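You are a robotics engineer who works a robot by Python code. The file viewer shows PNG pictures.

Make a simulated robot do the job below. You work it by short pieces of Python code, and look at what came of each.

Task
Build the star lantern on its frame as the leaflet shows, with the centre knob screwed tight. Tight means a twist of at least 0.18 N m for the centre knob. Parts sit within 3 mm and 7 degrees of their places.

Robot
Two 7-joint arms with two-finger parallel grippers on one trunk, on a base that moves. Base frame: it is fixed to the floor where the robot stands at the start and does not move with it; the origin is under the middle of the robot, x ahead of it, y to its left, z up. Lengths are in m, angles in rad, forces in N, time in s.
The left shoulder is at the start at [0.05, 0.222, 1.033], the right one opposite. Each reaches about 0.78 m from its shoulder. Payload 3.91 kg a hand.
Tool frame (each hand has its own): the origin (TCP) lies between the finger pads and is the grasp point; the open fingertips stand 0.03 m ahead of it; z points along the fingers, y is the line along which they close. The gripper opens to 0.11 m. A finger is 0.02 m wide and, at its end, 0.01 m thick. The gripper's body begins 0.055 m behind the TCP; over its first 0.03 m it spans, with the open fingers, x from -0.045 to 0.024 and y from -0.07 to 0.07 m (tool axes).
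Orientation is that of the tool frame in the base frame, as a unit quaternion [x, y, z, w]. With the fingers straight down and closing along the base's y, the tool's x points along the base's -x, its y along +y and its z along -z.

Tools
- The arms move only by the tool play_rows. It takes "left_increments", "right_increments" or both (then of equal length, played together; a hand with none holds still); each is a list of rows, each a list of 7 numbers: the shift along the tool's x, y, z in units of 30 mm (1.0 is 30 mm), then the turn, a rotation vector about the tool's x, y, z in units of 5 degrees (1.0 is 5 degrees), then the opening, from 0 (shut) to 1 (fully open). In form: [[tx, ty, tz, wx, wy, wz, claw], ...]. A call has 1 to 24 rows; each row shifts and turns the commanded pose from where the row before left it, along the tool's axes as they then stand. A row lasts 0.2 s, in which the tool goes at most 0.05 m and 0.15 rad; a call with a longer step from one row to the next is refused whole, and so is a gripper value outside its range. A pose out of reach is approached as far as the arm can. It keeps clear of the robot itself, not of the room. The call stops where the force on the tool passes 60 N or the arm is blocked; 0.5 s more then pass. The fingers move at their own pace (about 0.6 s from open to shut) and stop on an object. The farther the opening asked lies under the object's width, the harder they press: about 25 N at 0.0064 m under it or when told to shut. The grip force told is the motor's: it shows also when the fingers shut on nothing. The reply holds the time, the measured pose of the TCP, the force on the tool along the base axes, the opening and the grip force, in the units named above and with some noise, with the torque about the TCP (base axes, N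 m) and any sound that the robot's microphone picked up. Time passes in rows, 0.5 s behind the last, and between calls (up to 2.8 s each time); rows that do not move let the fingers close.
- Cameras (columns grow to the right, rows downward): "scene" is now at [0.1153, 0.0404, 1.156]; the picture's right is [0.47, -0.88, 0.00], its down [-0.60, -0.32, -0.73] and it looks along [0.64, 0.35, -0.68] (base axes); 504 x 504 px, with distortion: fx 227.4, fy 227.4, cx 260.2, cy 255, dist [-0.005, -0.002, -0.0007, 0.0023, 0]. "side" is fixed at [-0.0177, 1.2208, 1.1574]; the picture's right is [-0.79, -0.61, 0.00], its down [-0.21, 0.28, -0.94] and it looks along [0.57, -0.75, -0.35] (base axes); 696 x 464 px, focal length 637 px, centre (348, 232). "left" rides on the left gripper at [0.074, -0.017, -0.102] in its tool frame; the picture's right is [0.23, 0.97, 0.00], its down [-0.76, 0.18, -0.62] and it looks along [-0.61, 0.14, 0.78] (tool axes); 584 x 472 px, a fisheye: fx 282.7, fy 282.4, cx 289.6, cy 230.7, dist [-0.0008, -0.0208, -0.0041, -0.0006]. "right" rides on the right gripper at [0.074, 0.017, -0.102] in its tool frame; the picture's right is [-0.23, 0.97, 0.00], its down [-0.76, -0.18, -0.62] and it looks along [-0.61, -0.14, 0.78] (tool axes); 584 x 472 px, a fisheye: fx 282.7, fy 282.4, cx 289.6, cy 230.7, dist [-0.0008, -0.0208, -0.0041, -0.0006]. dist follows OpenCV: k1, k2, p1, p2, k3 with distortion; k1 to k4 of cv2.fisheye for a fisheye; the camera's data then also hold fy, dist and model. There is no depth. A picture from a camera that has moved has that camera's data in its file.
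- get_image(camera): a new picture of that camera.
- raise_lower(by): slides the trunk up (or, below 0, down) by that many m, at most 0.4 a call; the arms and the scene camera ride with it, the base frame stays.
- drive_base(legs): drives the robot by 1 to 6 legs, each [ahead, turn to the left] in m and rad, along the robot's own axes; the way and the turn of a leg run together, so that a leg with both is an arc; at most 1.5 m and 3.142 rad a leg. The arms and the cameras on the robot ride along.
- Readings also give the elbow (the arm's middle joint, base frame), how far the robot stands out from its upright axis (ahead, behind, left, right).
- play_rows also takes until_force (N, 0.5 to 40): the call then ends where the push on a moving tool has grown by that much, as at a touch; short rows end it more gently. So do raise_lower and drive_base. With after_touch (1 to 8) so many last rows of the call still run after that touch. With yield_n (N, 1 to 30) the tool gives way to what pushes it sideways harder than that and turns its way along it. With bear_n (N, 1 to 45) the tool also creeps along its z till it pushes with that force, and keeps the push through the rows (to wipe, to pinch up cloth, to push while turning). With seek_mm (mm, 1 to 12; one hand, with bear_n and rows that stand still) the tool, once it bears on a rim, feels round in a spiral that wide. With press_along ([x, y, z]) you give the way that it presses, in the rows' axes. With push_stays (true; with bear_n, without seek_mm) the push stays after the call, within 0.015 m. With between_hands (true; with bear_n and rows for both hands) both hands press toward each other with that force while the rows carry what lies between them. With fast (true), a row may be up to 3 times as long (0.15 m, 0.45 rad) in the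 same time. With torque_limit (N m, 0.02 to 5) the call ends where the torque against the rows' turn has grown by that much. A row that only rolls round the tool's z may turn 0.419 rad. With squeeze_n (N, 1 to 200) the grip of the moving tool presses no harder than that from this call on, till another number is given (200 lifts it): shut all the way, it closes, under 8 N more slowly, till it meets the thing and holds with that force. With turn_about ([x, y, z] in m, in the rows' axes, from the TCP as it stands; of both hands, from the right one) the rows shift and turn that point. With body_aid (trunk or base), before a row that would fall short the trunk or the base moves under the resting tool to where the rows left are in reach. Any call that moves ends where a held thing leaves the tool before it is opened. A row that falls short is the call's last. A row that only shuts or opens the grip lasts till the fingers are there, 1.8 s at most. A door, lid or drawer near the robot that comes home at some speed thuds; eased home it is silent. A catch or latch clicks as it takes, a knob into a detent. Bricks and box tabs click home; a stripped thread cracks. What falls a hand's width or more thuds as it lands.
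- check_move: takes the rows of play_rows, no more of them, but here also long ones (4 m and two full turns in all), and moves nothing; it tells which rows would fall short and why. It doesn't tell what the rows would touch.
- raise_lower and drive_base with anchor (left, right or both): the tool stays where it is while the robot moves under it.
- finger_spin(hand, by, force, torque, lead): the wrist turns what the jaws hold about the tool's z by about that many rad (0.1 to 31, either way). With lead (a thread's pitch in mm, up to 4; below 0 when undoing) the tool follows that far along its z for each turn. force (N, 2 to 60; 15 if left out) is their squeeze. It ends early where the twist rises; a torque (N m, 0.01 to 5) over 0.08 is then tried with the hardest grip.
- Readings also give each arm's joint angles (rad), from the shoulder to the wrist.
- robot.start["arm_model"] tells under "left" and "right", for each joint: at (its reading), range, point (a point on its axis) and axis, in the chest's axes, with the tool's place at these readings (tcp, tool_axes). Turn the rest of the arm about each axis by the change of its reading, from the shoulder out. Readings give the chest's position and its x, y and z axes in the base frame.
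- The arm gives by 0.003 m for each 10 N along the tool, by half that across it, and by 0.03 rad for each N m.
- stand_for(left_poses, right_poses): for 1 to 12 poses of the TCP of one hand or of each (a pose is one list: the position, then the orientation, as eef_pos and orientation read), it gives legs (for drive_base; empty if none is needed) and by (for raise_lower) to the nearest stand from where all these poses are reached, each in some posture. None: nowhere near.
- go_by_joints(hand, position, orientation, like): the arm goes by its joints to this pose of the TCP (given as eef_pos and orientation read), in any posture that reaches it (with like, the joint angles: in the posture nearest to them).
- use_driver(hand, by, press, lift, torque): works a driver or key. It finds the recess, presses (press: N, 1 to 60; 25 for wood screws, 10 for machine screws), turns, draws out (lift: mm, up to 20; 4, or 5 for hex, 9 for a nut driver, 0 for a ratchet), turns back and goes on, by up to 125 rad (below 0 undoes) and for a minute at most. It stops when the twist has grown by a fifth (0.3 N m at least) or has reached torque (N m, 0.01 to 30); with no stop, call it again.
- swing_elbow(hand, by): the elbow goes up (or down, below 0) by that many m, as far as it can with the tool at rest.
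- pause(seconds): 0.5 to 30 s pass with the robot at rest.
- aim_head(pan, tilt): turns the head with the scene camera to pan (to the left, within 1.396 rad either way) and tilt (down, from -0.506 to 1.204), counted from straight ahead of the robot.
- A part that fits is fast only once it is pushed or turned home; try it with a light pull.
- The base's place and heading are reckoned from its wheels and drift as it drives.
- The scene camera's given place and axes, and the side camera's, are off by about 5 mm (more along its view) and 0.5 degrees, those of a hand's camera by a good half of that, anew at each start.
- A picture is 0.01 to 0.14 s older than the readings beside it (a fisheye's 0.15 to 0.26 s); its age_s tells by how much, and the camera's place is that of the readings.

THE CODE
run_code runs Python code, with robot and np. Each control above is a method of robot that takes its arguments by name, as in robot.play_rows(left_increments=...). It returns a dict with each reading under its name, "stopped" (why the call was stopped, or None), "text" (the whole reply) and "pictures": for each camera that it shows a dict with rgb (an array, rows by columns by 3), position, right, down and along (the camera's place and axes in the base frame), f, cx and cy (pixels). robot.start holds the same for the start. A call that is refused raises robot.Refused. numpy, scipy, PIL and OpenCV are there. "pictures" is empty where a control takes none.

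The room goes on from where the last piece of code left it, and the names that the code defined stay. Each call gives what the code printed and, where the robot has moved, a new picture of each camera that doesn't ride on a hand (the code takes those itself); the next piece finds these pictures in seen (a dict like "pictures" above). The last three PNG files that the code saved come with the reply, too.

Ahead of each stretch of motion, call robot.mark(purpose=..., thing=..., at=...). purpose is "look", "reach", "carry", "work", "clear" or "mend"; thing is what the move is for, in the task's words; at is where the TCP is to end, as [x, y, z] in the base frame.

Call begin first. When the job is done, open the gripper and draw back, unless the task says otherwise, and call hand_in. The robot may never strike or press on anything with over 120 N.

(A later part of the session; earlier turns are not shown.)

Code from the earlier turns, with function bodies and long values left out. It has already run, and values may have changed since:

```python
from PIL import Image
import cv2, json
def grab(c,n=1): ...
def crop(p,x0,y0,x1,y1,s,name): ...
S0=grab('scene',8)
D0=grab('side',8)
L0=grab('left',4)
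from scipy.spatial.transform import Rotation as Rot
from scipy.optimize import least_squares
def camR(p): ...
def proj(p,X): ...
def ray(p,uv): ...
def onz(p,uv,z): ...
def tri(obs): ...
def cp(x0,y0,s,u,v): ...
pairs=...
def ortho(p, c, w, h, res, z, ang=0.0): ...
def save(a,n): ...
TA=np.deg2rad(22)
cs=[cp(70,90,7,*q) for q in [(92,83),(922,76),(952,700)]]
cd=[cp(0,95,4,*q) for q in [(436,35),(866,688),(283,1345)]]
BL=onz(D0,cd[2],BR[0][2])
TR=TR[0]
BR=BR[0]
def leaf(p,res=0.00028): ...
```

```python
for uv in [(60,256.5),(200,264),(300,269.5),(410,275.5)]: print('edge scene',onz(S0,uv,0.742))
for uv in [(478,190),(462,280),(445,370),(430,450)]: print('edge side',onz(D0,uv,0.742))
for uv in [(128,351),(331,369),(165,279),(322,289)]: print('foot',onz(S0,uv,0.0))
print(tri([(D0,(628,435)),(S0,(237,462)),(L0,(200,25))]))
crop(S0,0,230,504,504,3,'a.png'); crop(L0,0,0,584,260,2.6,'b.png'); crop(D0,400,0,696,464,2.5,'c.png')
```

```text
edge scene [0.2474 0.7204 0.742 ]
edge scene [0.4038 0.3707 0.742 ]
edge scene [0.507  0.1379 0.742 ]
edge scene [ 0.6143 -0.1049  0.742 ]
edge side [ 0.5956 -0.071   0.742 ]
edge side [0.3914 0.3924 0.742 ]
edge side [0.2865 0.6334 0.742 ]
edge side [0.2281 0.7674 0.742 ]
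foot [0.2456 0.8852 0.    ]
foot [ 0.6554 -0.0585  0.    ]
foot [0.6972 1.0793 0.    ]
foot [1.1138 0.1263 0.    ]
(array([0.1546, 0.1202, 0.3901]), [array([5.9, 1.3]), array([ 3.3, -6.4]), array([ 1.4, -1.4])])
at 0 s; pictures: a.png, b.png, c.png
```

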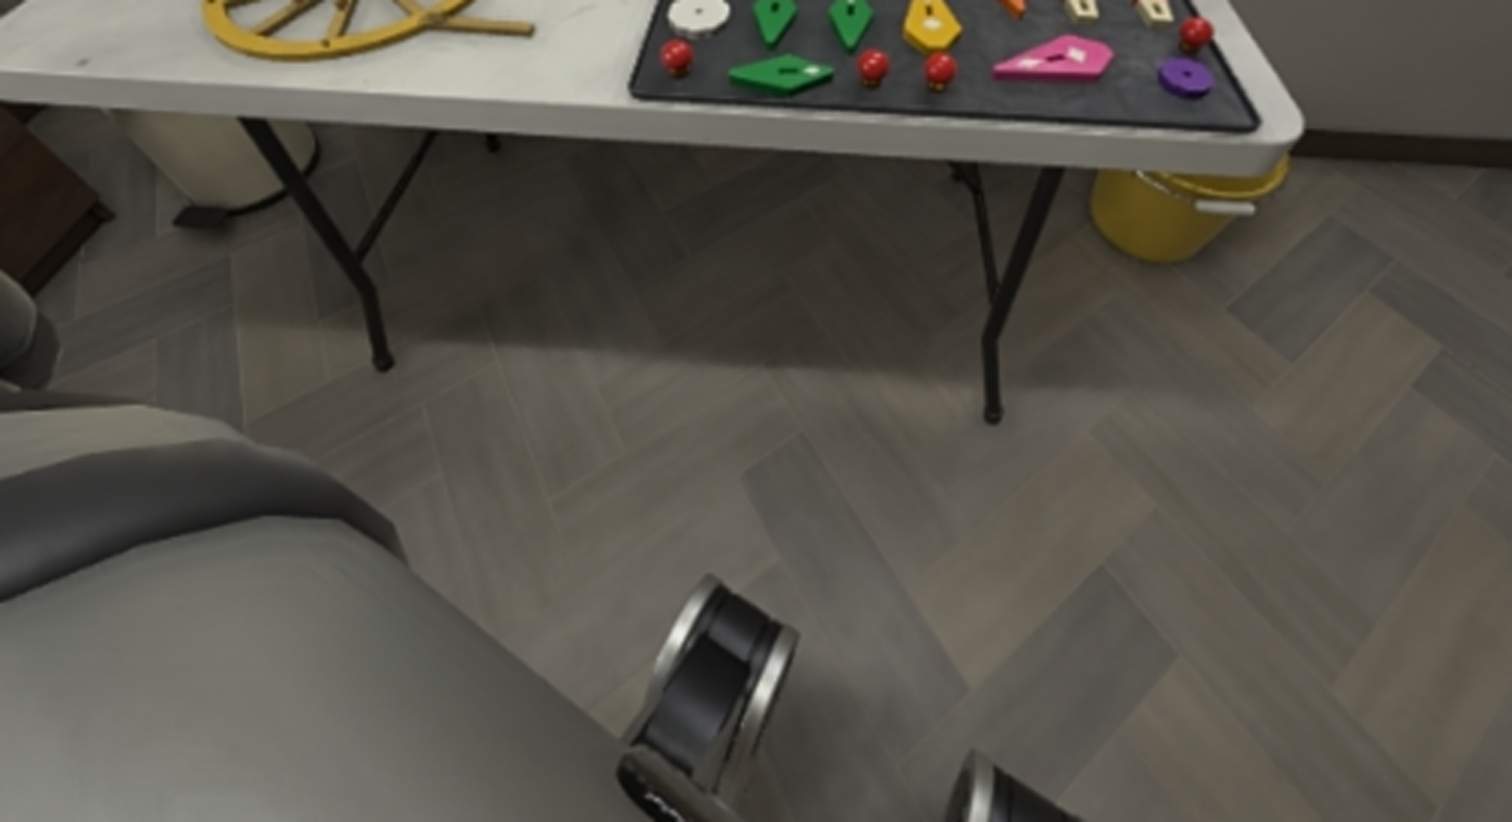

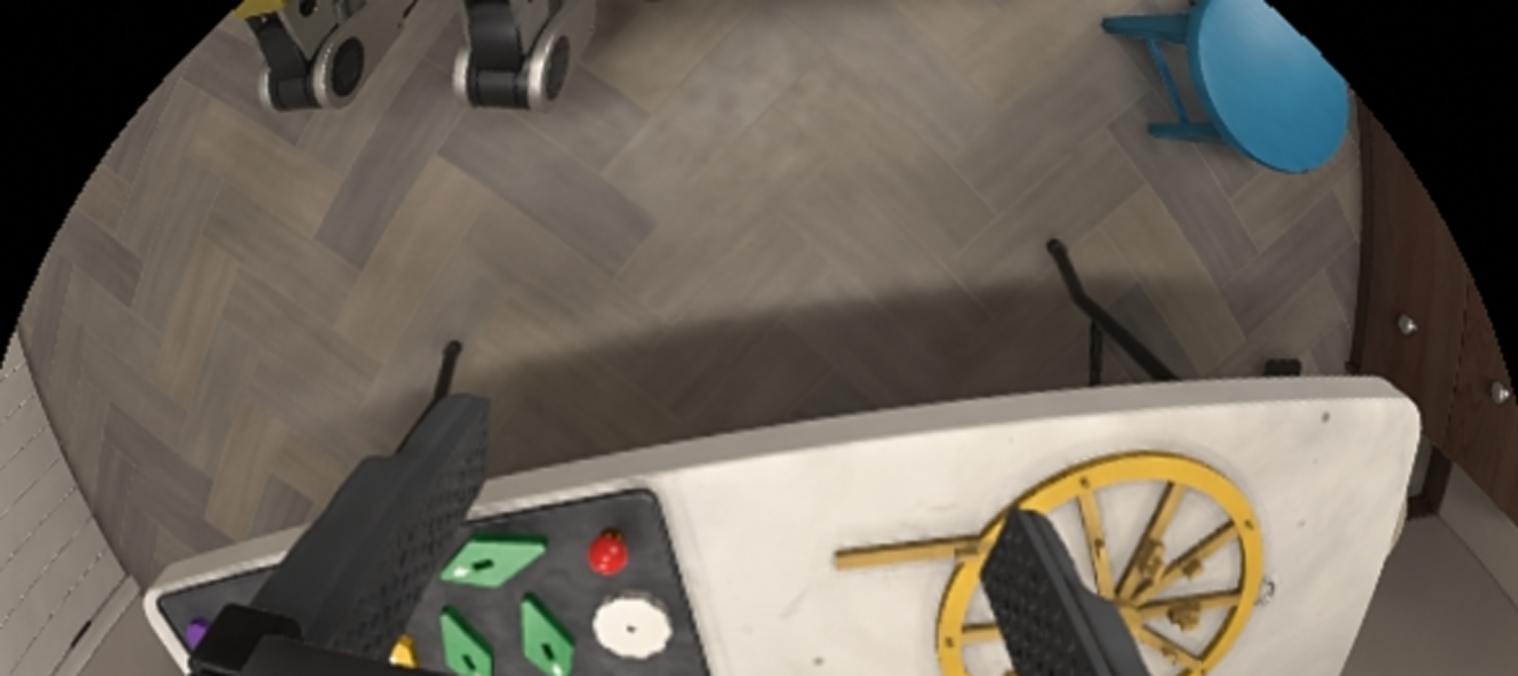

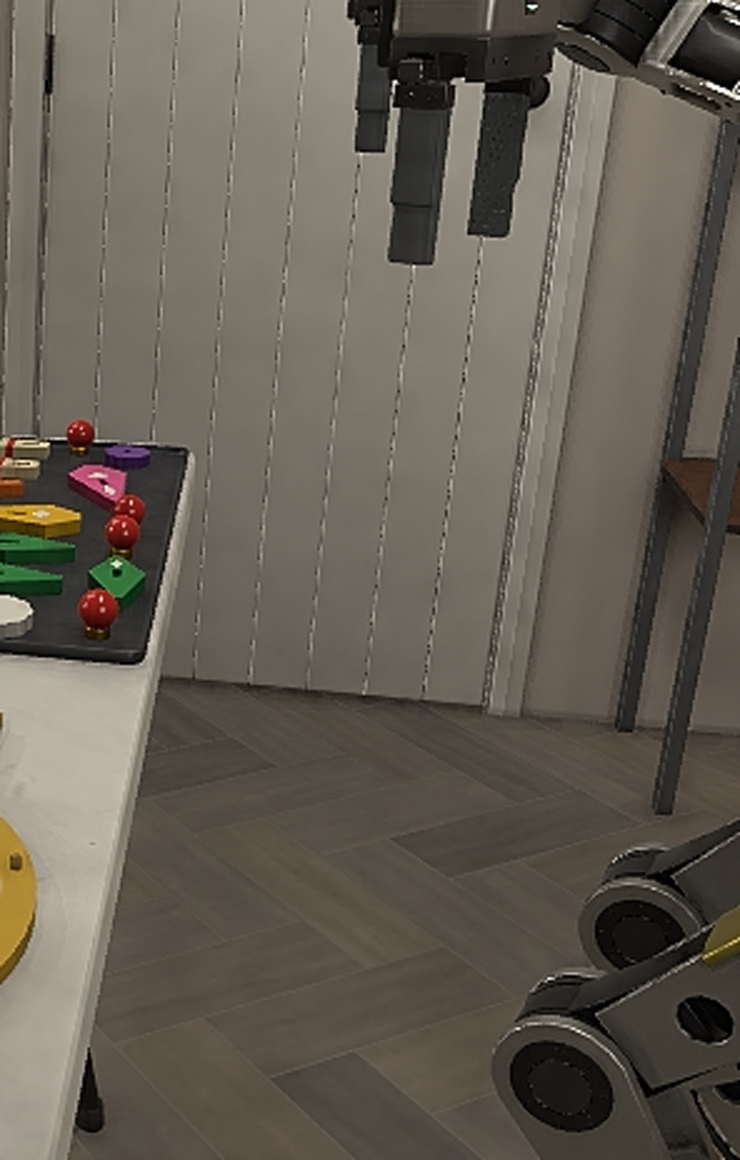

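```python
TA=np.deg2rad(23.7); NV=np.array([np.cos(TA),np.sin(TA)]); UV_=np.array([np.sin(TA),-np.cos(TA)])
def toUV(p): p=np.asarray(p)[...,:2]; return np.stack([p@UV_,p@NV-0.516],-1)
def fromUV(U,V): return U*UV_+(V+0.516)*NV
pix={'blue':(235,122),'G1':(365,115),'red':(503,134),'G5':(715,98),'knob':(620,156),'orange':(802,190),'tail1':(965,250),'tail2':(1115,258),'white':(197,262),'G2':(350,255),'G3':(502,260),'yellow':(657,261),'G4':(375,381),'pink':(912,355),'purple':(1173,387)}
pos0={k:onz(S0,cp(200,190,6,*v),0.758) for k,v in pix.items()}
for k,v in {'B1':(155,350),'B2':(545,370),'B3':(680,376),'B4':(601,92),'B5':(1192,303)}.items(): pos0[k]=onz(S0,cp(200,190,6,*v),0.766)
for k,v in pos0.items(): print(k,v,toUV(v))
for k,v in {'c':[0.4435,0.724],'p1':[0.4762,0.8566],'p2':[0.3267,0.7962],'p3':[0.3387,0.6342],'p4':[0.496,0.596],'p5':[0.5813,0.7327]}.items(): print(k,toUV(v))
print('fan hub',[ (x,toUV(x)) for x in [tri([(S0,(366,103)),(D0,(305,68))])[0]]])
print('fan top',[ (x,toUV(x)) for x in [tri([(S0,(376,50)),(D0,(284,9))])[0]]])
print('fan bot',[ (x,toUV(x)) for x in [tri([(S0,(352,153)),(D0,(284,129))])[0]]])
print('stool',toUV(onz(L0,(490,30),0.45)),toUV(onz(L0,(426,10),0.0)),toUV(onz(L0,(444,50),0.0)))
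AM=robot.start['arm_model']
def fk(h,q,full=False):
    m=AM[h]; R=np.eye(3); t=np.zeros(3); pts=[];axs=[]
    for i in range(7):
        a=np.array(m['axis'][i]); a=a/np.linalg.norm(a); p=np.array(m['point'][i])
        pts.append(R@p+t); axs.append(R@a)
        Ri=Rot.from_rotvec(a*(q[i]-m['at'][i])).as_matrix()
        t=t+R@(p-Ri@p); R=R@Ri
    P_=R@np.array(m['tcp'])+t; Rt=R@np.array(m['tool_axes']).T
    return (P_,Rt,np.array(pts),np.array(axs)) if full else (P_,Rt)
m=AM['right']; q=np.array(m['at'])
for e in [0.035,0.2,0.4,0.6,0.8,1.0,1.335]:
    q[3]=e; _,_,pts,_=fk('right',q,True); print(e,np.linalg.norm(pts[5]-pts[1]))
```

```text
blue [0.6487 0.4063 0.758 ] [-0.1113  0.2413]
G1 [0.6883 0.3473 0.758 ] [-0.0413  0.2539]
red [0.7064 0.2729 0.758 ] [0.034  0.2405]
G5 [0.7957 0.1841 0.758 ] [0.1513 0.2866]
knob [0.7158 0.2101 0.758 ] [0.0953 0.2239]
orange [0.73   0.1177 0.758 ] [0.1856 0.1997]
tail1 [0.717  0.0353 0.758 ] [0.2559 0.1547]
tail2 [ 0.7442 -0.029   0.758 ] [0.3257 0.1538]
white [0.5345 0.3558 0.758 ] [-0.1109  0.1165]
G2 [0.5739 0.294  0.758 ] [-0.0386  0.1277]
G3 [0.6047 0.2282 0.758 ] [0.0341 0.1294]
yellow [0.6388 0.1628 0.758 ] [0.1077 0.1344]
G4 [0.5004 0.2416 0.758 ] [-0.0201  0.0393]
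pink [0.6271 0.0413 0.758 ] [0.2142 0.0748]
purple [ 0.6587 -0.0617  0.758 ] [0.3213 0.0623]
B1 [0.4651 0.3311 0.766 ] [-0.1162  0.0429]
B2 [0.5331 0.1769 0.766 ] [0.0523 0.0433]
B3 [0.5566 0.125  0.766 ] [0.1093 0.0439]
B4 [0.7587 0.2382 0.766 ] [0.0869 0.2744]
B5 [ 0.7123 -0.0621  0.766 ] [0.3432 0.1113]
c [-0.4847  0.1811]
p1 [-0.5929  0.2643]
p2 [-0.5977  0.1032]
p3 [-0.4446  0.0491]
p4 [-0.3464  0.1777]
p5 [-0.4373  0.3108]
fan hub [(array([0.9293, 0.1388, 1.0209]), array([0.2464, 0.3907]))]
fan top [(array([0.9703, 0.1538, 1.1378]), array([0.2492, 0.4343]))]
fan bot [(array([0.9893, 0.1479, 0.8726]), array([0.2622, 0.4493]))]
stool [-0.8308 -0.2554] [-0.8408 -0.3278] [-0.9076 -0.1449]
0.035 0.5862701615293376
0.2 0.5867232925865128
0.4 0.5819249251700441
0.6 0.5713137526261104
0.8 0.5549958895427751
1.0 0.5331345330594216
1.335 0.48472248737430684
at 0 s; pictures: none, as the robot has not moved
```

```python
m=AM['right']; q=np.array(m['at'])
for e in [2.0,2.2,2.4,2.513]:
    q[3]=e; _,_,pts,_=fk('right',q,True); print(e,np.linalg.norm(pts[5]-pts[1]))
def Rdown(a):  # tool pointing down, tool x heading a (base)
    x=np.array([np.cos(a),np.sin(a),0]); z=np.array([0,0,-1.]); return np.stack([x,np.cross(z,x),z],1)
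def ik(h,P_,R,q0,elz=None):
    rg=np.array(AM[h]['range'])
    def f(q):
        p,r,pts,_=fk(h,q,True)
        e=[(p-P_)*100,Rot.from_matrix(r@R.T).as_rotvec()*20,(q-q0)*0.01]
        if elz is not None: e.append([(pts[3][2]-elz)*1.0])
        return np.concatenate(e)
    s=least_squares(f,np.clip(q0,rg[:,0]+1e-3,rg[:,1]-1e-3),bounds=(rg[:,0],rg[:,1]))
    p,r,pts,_=fk(h,s.x,True)
    return s.x,np.linalg.norm(p-P_),pts[3]
phi=np.deg2rad(42); sh=np.array([-0.14,-0.135])
cen=sh-np.array([-0.05*np.sin(phi)+0.222*np.cos(phi),0.05*np.cos(phi)+0.222*np.sin(phi)])
cb=fromUV(*cen); hd=TA+phi; print(cen,cb,np.rad2deg(hd),np.rad2deg(np.arctan2(cb[1],cb[0])),np.linalg.norm(cb))
Rb=Rot.from_euler('z',hd).as_matrix()
def test(name,U,V,th,z=0.775):
    p=np.r_[fromUV(U,V),z]; pc=Rb.T@(p-np.r_[cb,1.032]); R=Rb.T@Rdown(np.deg2rad(th)+TA-np.pi/2)
    best=None
    for q7 in (-2,0,2):
        q,e,el=ik('right',pc,R,np.array([1.2,1.0,-1.2,1.3,-1.3,1.5,q7]),-0.03)
        if best is None or e<best[1]-1e-4: best=(q,e,el)
    print(name,th,np.round(best[0],2),round(best[1],4),np.round(best[2],2))
for k,th in [('G4',185),('G2',90),('G3',90),('G5',180),('G1',68),('blue',270),('red',90),('yellow',90),('orange',100),('pink',205),('white',180),('purple',180),('B1',180),('B5',180),('tail2',90)]:
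    test(k,*toUV(pos0[k]),th)
for a,th in [(0,180),(72,72),(144,144),(216,216),(288,108),(324,144),(180,180),(252,252),(108,288),(36,36)]:
    test('t%d'%a,-0.4847+0.08*np.cos(np.deg2rad(a)),0.181+0.08*np.sin(np.deg2rad(a)),th)
test('p1',-0.593,0.264,180); test('p2',-0.598,0.103,180); test('p5',-0.437,0.311,180); test('ta',-0.335,0.26,0); test('tb',-0.335,0.09,0)
lf=leaf(D0,0.00014); save(lf[1000:1480,50:1500],'a.png')
```

```text
2.0 0.35013620737896917
2.2 0.30137041794631
2.4 0.24960525793970706
2.513 0.21922946099062596
[-0.2715 -0.3207] [0.0697 0.3271] 65.7 77.97388975409648 0.33446139705184547
G4 185 [ 1.67  2.56 -1.92  2.5  -1.86  1.46 -0.95] 0.0 [-0.19 -0.4  -0.03]
G2 90 [ 1.71  2.21 -1.91  2.25 -1.78  1.45  0.8 ] 0.0 [-0.11 -0.47 -0.03]
G3 90 [ 1.69  2.35 -1.85  2.11 -1.74  1.45  0.51] 0.0 [-0.14 -0.45 -0.03]
G5 180 [ 1.85  1.9  -1.94  1.13 -1.61  1.44 -1.6 ] 0.0 [-0.02 -0.51 -0.03]
G1 68 [ 1.88  1.85 -2.02  1.75 -1.68  1.44  1.04] 0.0 [-0.01 -0.51 -0.03]
blue 270 [ 2.06  1.74 -2.22  1.86 -1.69  1.44 -2.26] 0.0 [ 0.03 -0.52 -0.03]
red 90 [ 1.78  2.01 -1.9   1.69 -1.68  1.45  0.44] 0.0 [-0.05 -0.5  -0.03]
yellow 90 [ 1.69  2.42 -1.81  1.91 -1.71  1.45  0.24] 0.0 [-0.16 -0.43 -0.03]
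orange 100 [ 1.73  2.21 -1.81  1.41 -1.64  1.45 -0.22] 0.0 [-0.11 -0.47 -0.03]
pink 205 [ 1.46  2.57 -1.82  1.7  -1.51  1.25 -2.16] 0.0 [-0.19 -0.4   0.02]
white 180 [ 1.77  2.   -2.    2.35 -1.8   1.46 -0.46] 0.0 [-0.05 -0.5  -0.03]
purple 180 [ 1.69  2.49 -1.74  1.2  -1.62  1.44 -2.12] 0.0 [-0.17 -0.42 -0.03]
B1 180 [ 1.6   2.06 -1.95  2.51 -1.8   1.39 -0.37] 0.0151 [-0.07 -0.49 -0.01]
B5 180 [ 1.72  2.27 -1.77  0.89 -1.59  1.44 -2.22] 0.0 [-0.13 -0.46 -0.03]
tail2 90 [ 1.74  2.17 -1.8   0.83 -1.58  1.44 -0.59] 0.0 [-0.1  -0.48 -0.03]
t0 180 [ 1.43  0.86 -1.59  1.7  -1.68  1.45  0.  ] 0.0 [ 0.26 -0.44 -0.03]
t72 72 [ 1.45  0.62 -1.6   1.17 -1.62  1.45  1.6 ] 0.0 [ 0.3  -0.38 -0.03]
t144 144 [ 1.47  0.3  -1.62  0.84 -1.59  1.44  0.33] 0.0 [ 0.34 -0.29 -0.03]
t216 216 [ 1.47  0.37 -1.63  1.27 -1.63  1.45 -0.55] 0.0 [ 0.33 -0.31 -0.03]
t288 108 [ 1.45  0.66 -1.64  1.75 -1.69  1.45  1.52] 0.0 [ 0.29 -0.39 -0.03]
t324 144 [ 1.44  0.81 -1.62  1.81 -1.7   1.45  0.8 ] 0.0 [ 0.27 -0.42 -0.03]
t180 180 [ 1.47  0.29 -1.63  1.   -1.6   1.45 -0.13] 0.0 [ 0.34 -0.29 -0.03]
t252 252 [ 1.46  0.5  -1.64  1.55 -1.66  1.45 -1.03] 0.0 [ 0.32 -0.35 -0.03]
t108 288 [ 1.46  0.43 -1.61  0.92 -1.6   1.45 -2.23] 0.0 [ 0.33 -0.33 -0.03]
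t36 36 [ 1.44  0.79 -1.59  1.46 -1.65  1.45  2.35] 0.0 [ 0.27 -0.42 -0.03]
p1 180 [ 1.45 -0.05 -1.44  0.14 -1.72  1.42 -0.65] 0.0108 [ 0.34 -0.19 -0.03]
p2 180 [ 1.47  0.18 -1.64  1.1  -1.62  1.45  0.08] 0.0 [ 0.34 -0.26 -0.03]
p5 180 [ 1.45  0.61 -1.59  0.94 -1.6   1.45 -0.5 ] 0.0 [ 0.3  -0.38 -0.03]
ta 0 [ 1.39  1.03 -1.53  1.55 -1.66  1.45  2.83] 0.0 [ 0.22 -0.47 -0.03]
tb 0 [ 1.38  1.08 -1.61  2.18 -1.76  1.46 -2.86] 0.0 [ 0.2  -0.48 -0.03]
at 0 s; pictures: a.png
```

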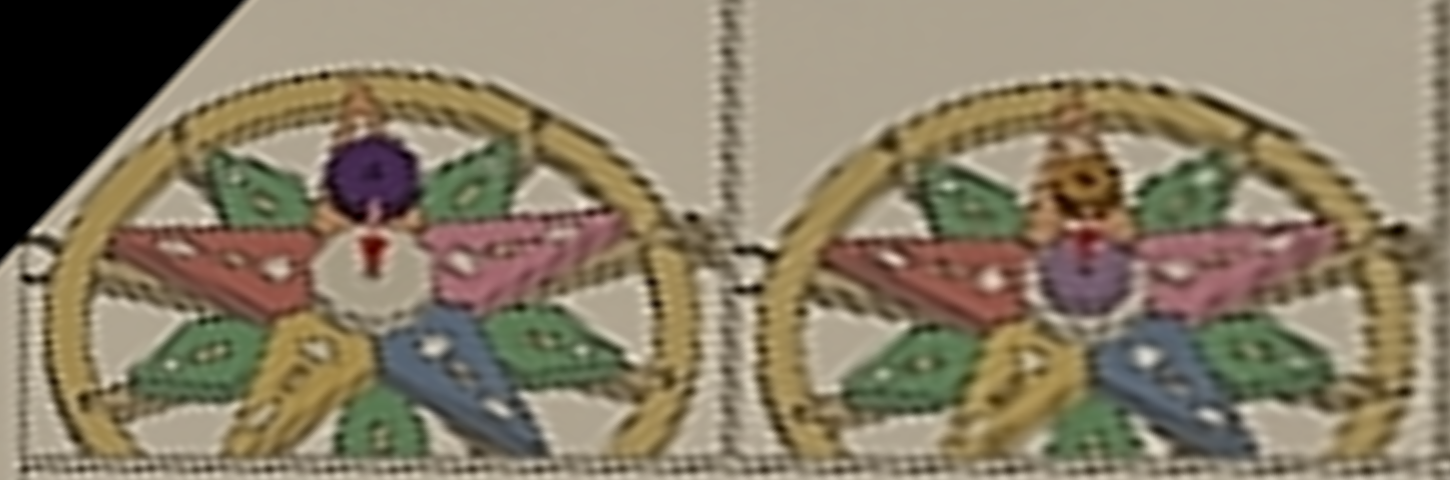

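```python
phi=np.deg2rad(32); sh=np.array([-0.14,-0.145])
cen=sh-np.array([-0.05*np.sin(phi)+0.222*np.cos(phi),0.05*np.cos(phi)+0.222*np.sin(phi)])
cb=fromUV(*cen); hd=TA+phi
def sim(legs,x=np.array([0.0006,0.0019,-0.002])):
    x=x.copy()
    for s,a in legs:
        c=s*np.sinc(a/2/np.pi); x[:2]+=c*np.array([np.cos(x[2]+a/2),np.sin(x[2]+a/2)]); x[2]+=a
    return x
sol=least_squares(lambda v: sim([[0,v[0]],[v[1],0],[0.10,v[2]]])-np.r_[cb,hd],[1.4,0.26,-0.4]).x
legs=[[0,float(sol[0])],[float(sol[1]),0],[0.10,float(sol[2])]]; print(legs,cb,hd)
Rb=Rot.from_euler('z',hd).as_matrix()
robot.mark(purpose='reach',thing='the star lantern frame and its parts',at=[float(v) for v in np.r_[cb,0]+Rb@np.array([0.404,0.013,1.079])])
r=robot.drive_base(legs=legs); print(r['text'])
r=robot.aim_head(pan=-0.72,tilt=0.78); print(r['text'])
```

```text
[[0, 1.4393587191452772], [0.2690698119908461, 0], [0.1, -0.4652103257844357]] [0.0719 0.3611] 0.9721483933608415
clock: 7.1
left_eef_pos: [-0.0752, 0.7777, 1.0595]
left_orientation: [-0.453, 0.891, 0.0, 0.0]
left_ft_force: [-0.5, 0.0, 0.5]
left_torque: [-0.02, -0.01, 0.0]
left_finger_gap: 0.1097
left_gripper_force: 0.2
left_joint angles: [0.569, 2.119, -0.045, 2.091, 2.276, -1.794, 0.426]
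left_elbow: [-0.3073, 0.6295, 1.1732]
right_eef_pos: [0.3131, 0.6949, 1.0786]
right_orientation: [-0.454, 0.891, 0.0, 0.0]
right_ft_force: [-0.3, 0.0, 0.8]
right_torque: [0.0, 0.0, 0.0]
right_finger_gap: 0.1102
right_gripper_force: 0.0
right_joint angles: [1.922, 0.108, -1.227, 1.335, -1.292, 2.005, -1.791]
right_elbow: [0.4692, 0.4862, 1.1406]
trunk travel left (down, up): [-0.275, 0.207]
robot x, y, heading: [0.085, 0.3596, 0.942]
stands out: [0.448, 0.293, 0.549, 0.303]
chest position: [0.0852, 0.3617, 1.0328]
chest axes: [[0.5888, 0.8083, 0.0], [-0.8083, 0.5888, 0.0], [0.0, -0.0001, 1.0]]
head pan, tilt: [0.492, 0.75]
clock: 8.9
left_eef_pos: [-0.075, 0.778, 1.0595]
left_orientation: [-0.453, 0.891, 0.0, 0.0]
left_ft_force: [1.3, -0.3, 0.4]
left_torque: [0.0, 0.01, -0.01]
left_finger_gap: 0.1097
left_gripper_force: 0.1
left_joint angles: [0.567, 2.119, -0.044, 2.091, 2.276, -1.794, 0.426]
left_elbow: [-0.3073, 0.6295, 1.1732]
right_eef_pos: [0.3133, 0.695, 1.0787]
right_orientation: [-0.454, 0.891, 0.0, 0.0]
right_ft_force: [0.2, 0.6, -0.1]
right_torque: [0.01, -0.04, 0.0]
right_finger_gap: 0.1102
right_gripper_force: 0.0
right_joint angles: [1.922, 0.108, -1.227, 1.335, -1.292, 2.005, -1.791]
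right_elbow: [0.4692, 0.4862, 1.1406]
trunk travel left (down, up): [-0.275, 0.207]
robot x, y, heading: [0.085, 0.3598, 0.942]
stands out: [0.448, 0.293, 0.549, 0.303]
chest position: [0.0852, 0.362, 1.0328]
chest axes: [[0.589, 0.8081, 0.0], [-0.8081, 0.589, 0.0], [0.0, 0.0, 1.0]]
head pan, tilt: [-0.719, 0.782]
at 9 s; pictures: scene, side
```

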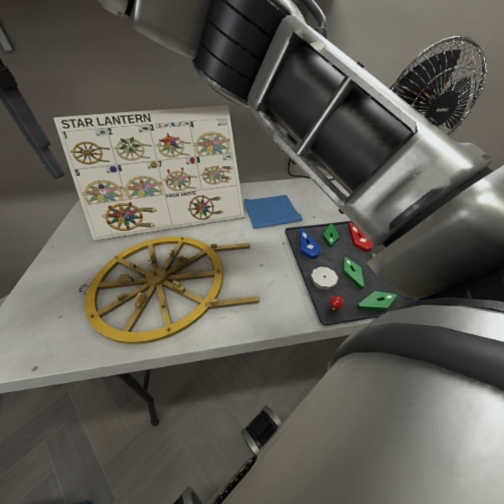

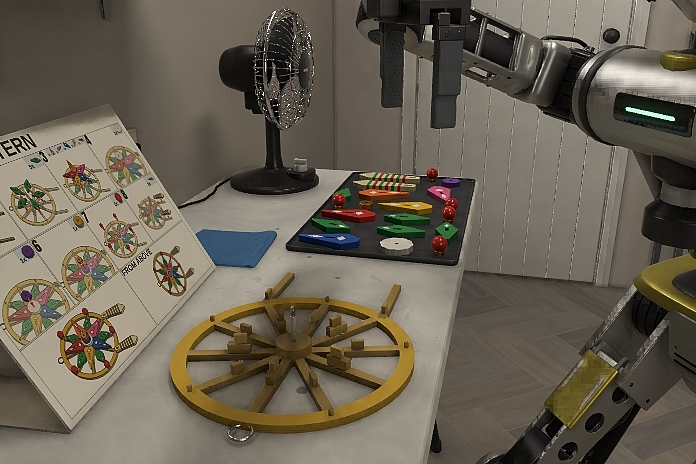

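```python
S1=grab('scene',8); R1=grab('right',8); L1=grab('left',4); D1=grab('side',16)
st1=r
print({k:v for k,v in R1.items() if k!='rgb'})
crop(R1,0,0,584,472,2,'a.png'); crop(S1,45,100,255,245,6,'b.png'); crop(S1,70,225,270,350,6,'c.png')
c=np.array(r['chest position']); A=np.array(r['chest axes']); print(toUV(c+A.T@np.array([0.05,-0.2222,0])))
```

```text
{'position': array([0.2563, 0.6428, 1.1821]), 'right': array([-0.652 ,  0.7582,  0.0007]), 'down': array([0.5932, 0.5095, 0.6233]), 'along': array([ 0.4722,  0.4069, -0.782 ]), 'f': 282.7, 'cx': 289.6, 'cy': 230.7, 'fy': 282.4, 'dist': array([-0.0008, -0.0208, -0.0041, -0.0006]), 'model': 'fisheye', 'age_s': 0.2}
[-0.1304 -0.1375]
at 9 s; pictures: a.png, b.png, c.png
```

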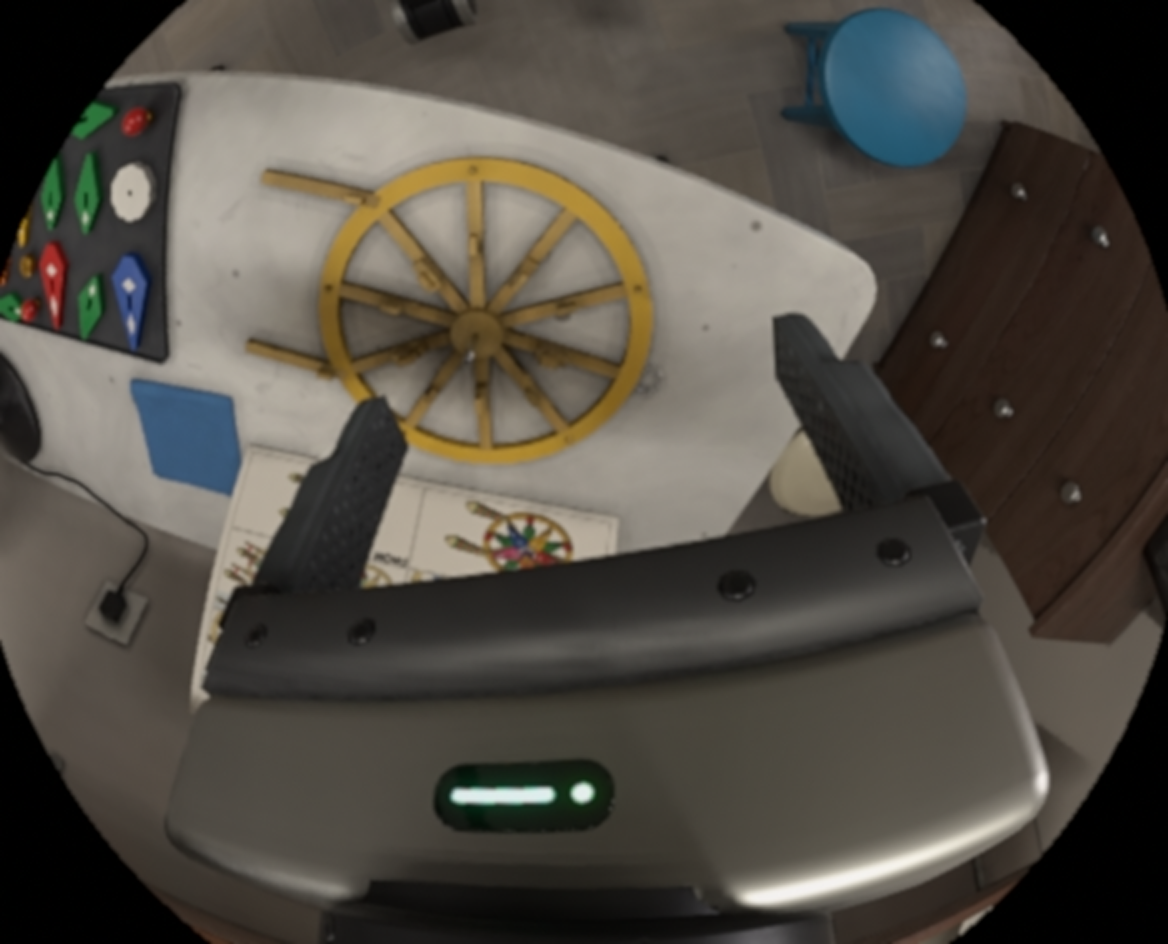

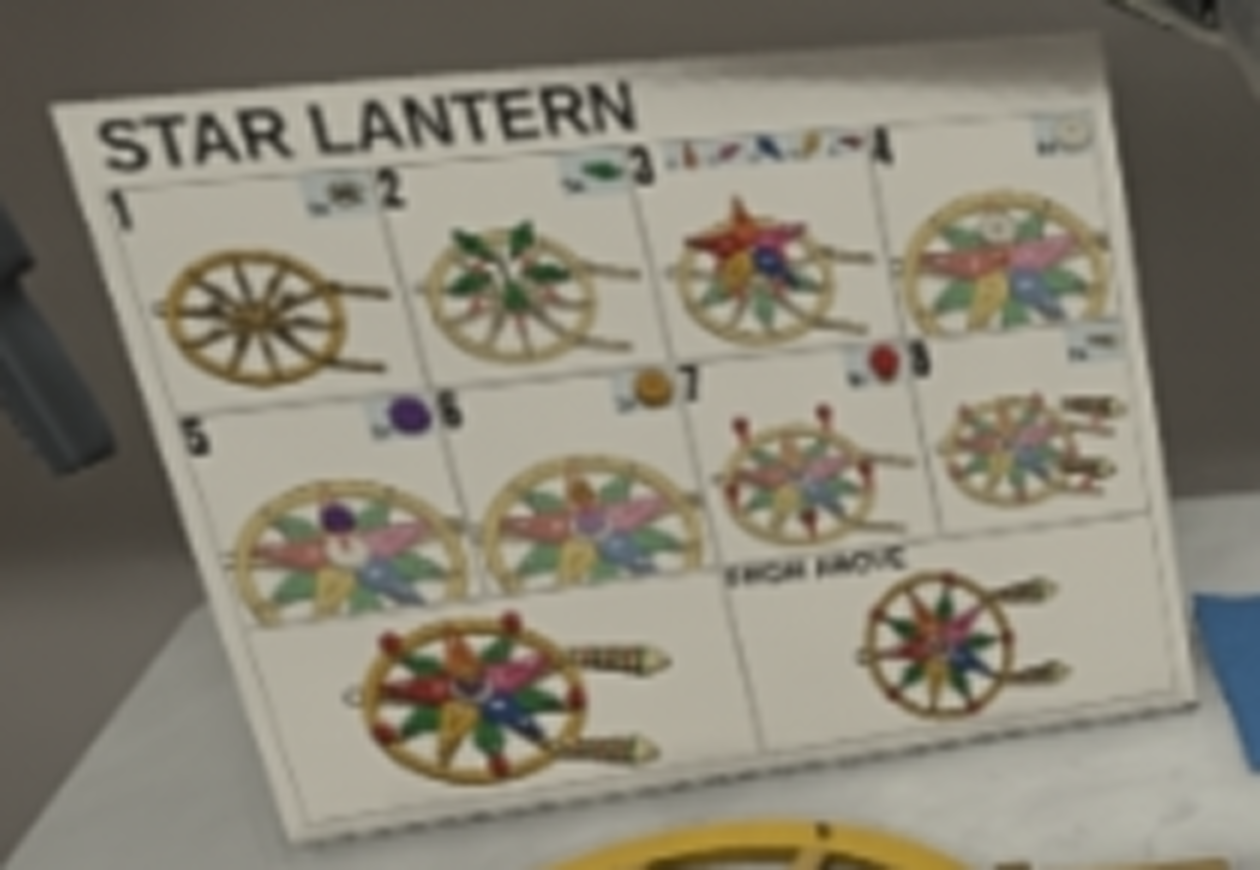

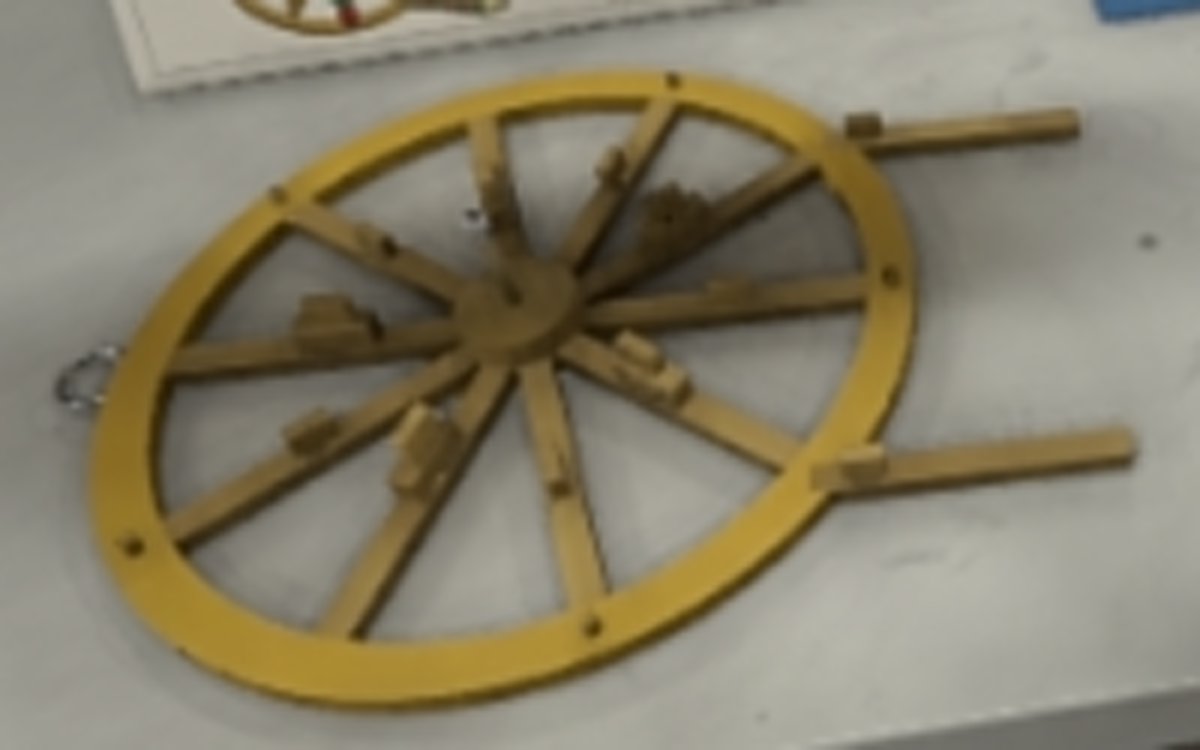

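```python
pg=np.array([[0.496,0.596],[0.5813,0.7327],[0.4762,0.8566],[0.3267,0.7962],[0.3387,0.6342]])
cc=pg.mean(0); d=pg-cc; an=np.arctan2(d[:,1],d[:,0])-np.deg2rad(72)*np.arange(5); an=np.angle(np.exp(1j*an)); print(cc,np.rad2deg(an),np.linalg.norm(d,axis=1))
fy0=an.mean()
def grid(im,res,step=0.01,col=(0,255,255)):
    im=im.copy(); h,w=im.shape[:2]
    for i in range(-60,61):
        for j in range(-60,61):
            x=(w-1)/2+i*step/res; y=(h-1)/2+j*step/res
            if 0<=x<w and 0<=y<h: cv2.circle(im,(int(round(x)),int(round(y))),2 if (i%5==0 and j%5==0) else 1,(255,0,0) if (i%5==0 and j%5==0) else col,-1)
    return im
save(grid(ortho(R1,cc,0.5,0.34,0.0004,0.753,fy0+np.pi/2),0.0004),'a.png')
save(grid(ortho(D1,cc,0.5,0.34,0.0004,0.753,fy0+np.pi/2),0.0004),'b.png')
crop(D1,215,295,385,400,8,'c.png')
import os; print(os.cpu_count())
try:
    import numba; print('numba')
except Exception as e: print(e)
```

```text
[0.4438 0.7231] [-67.6707 -68.0234 -67.6538 -67.9649 -67.7553] [0.1374 0.1379 0.1373 0.138  0.1377]
2
No module named 'numba'
at 9 s; pictures: a.png, b.png, c.png
```

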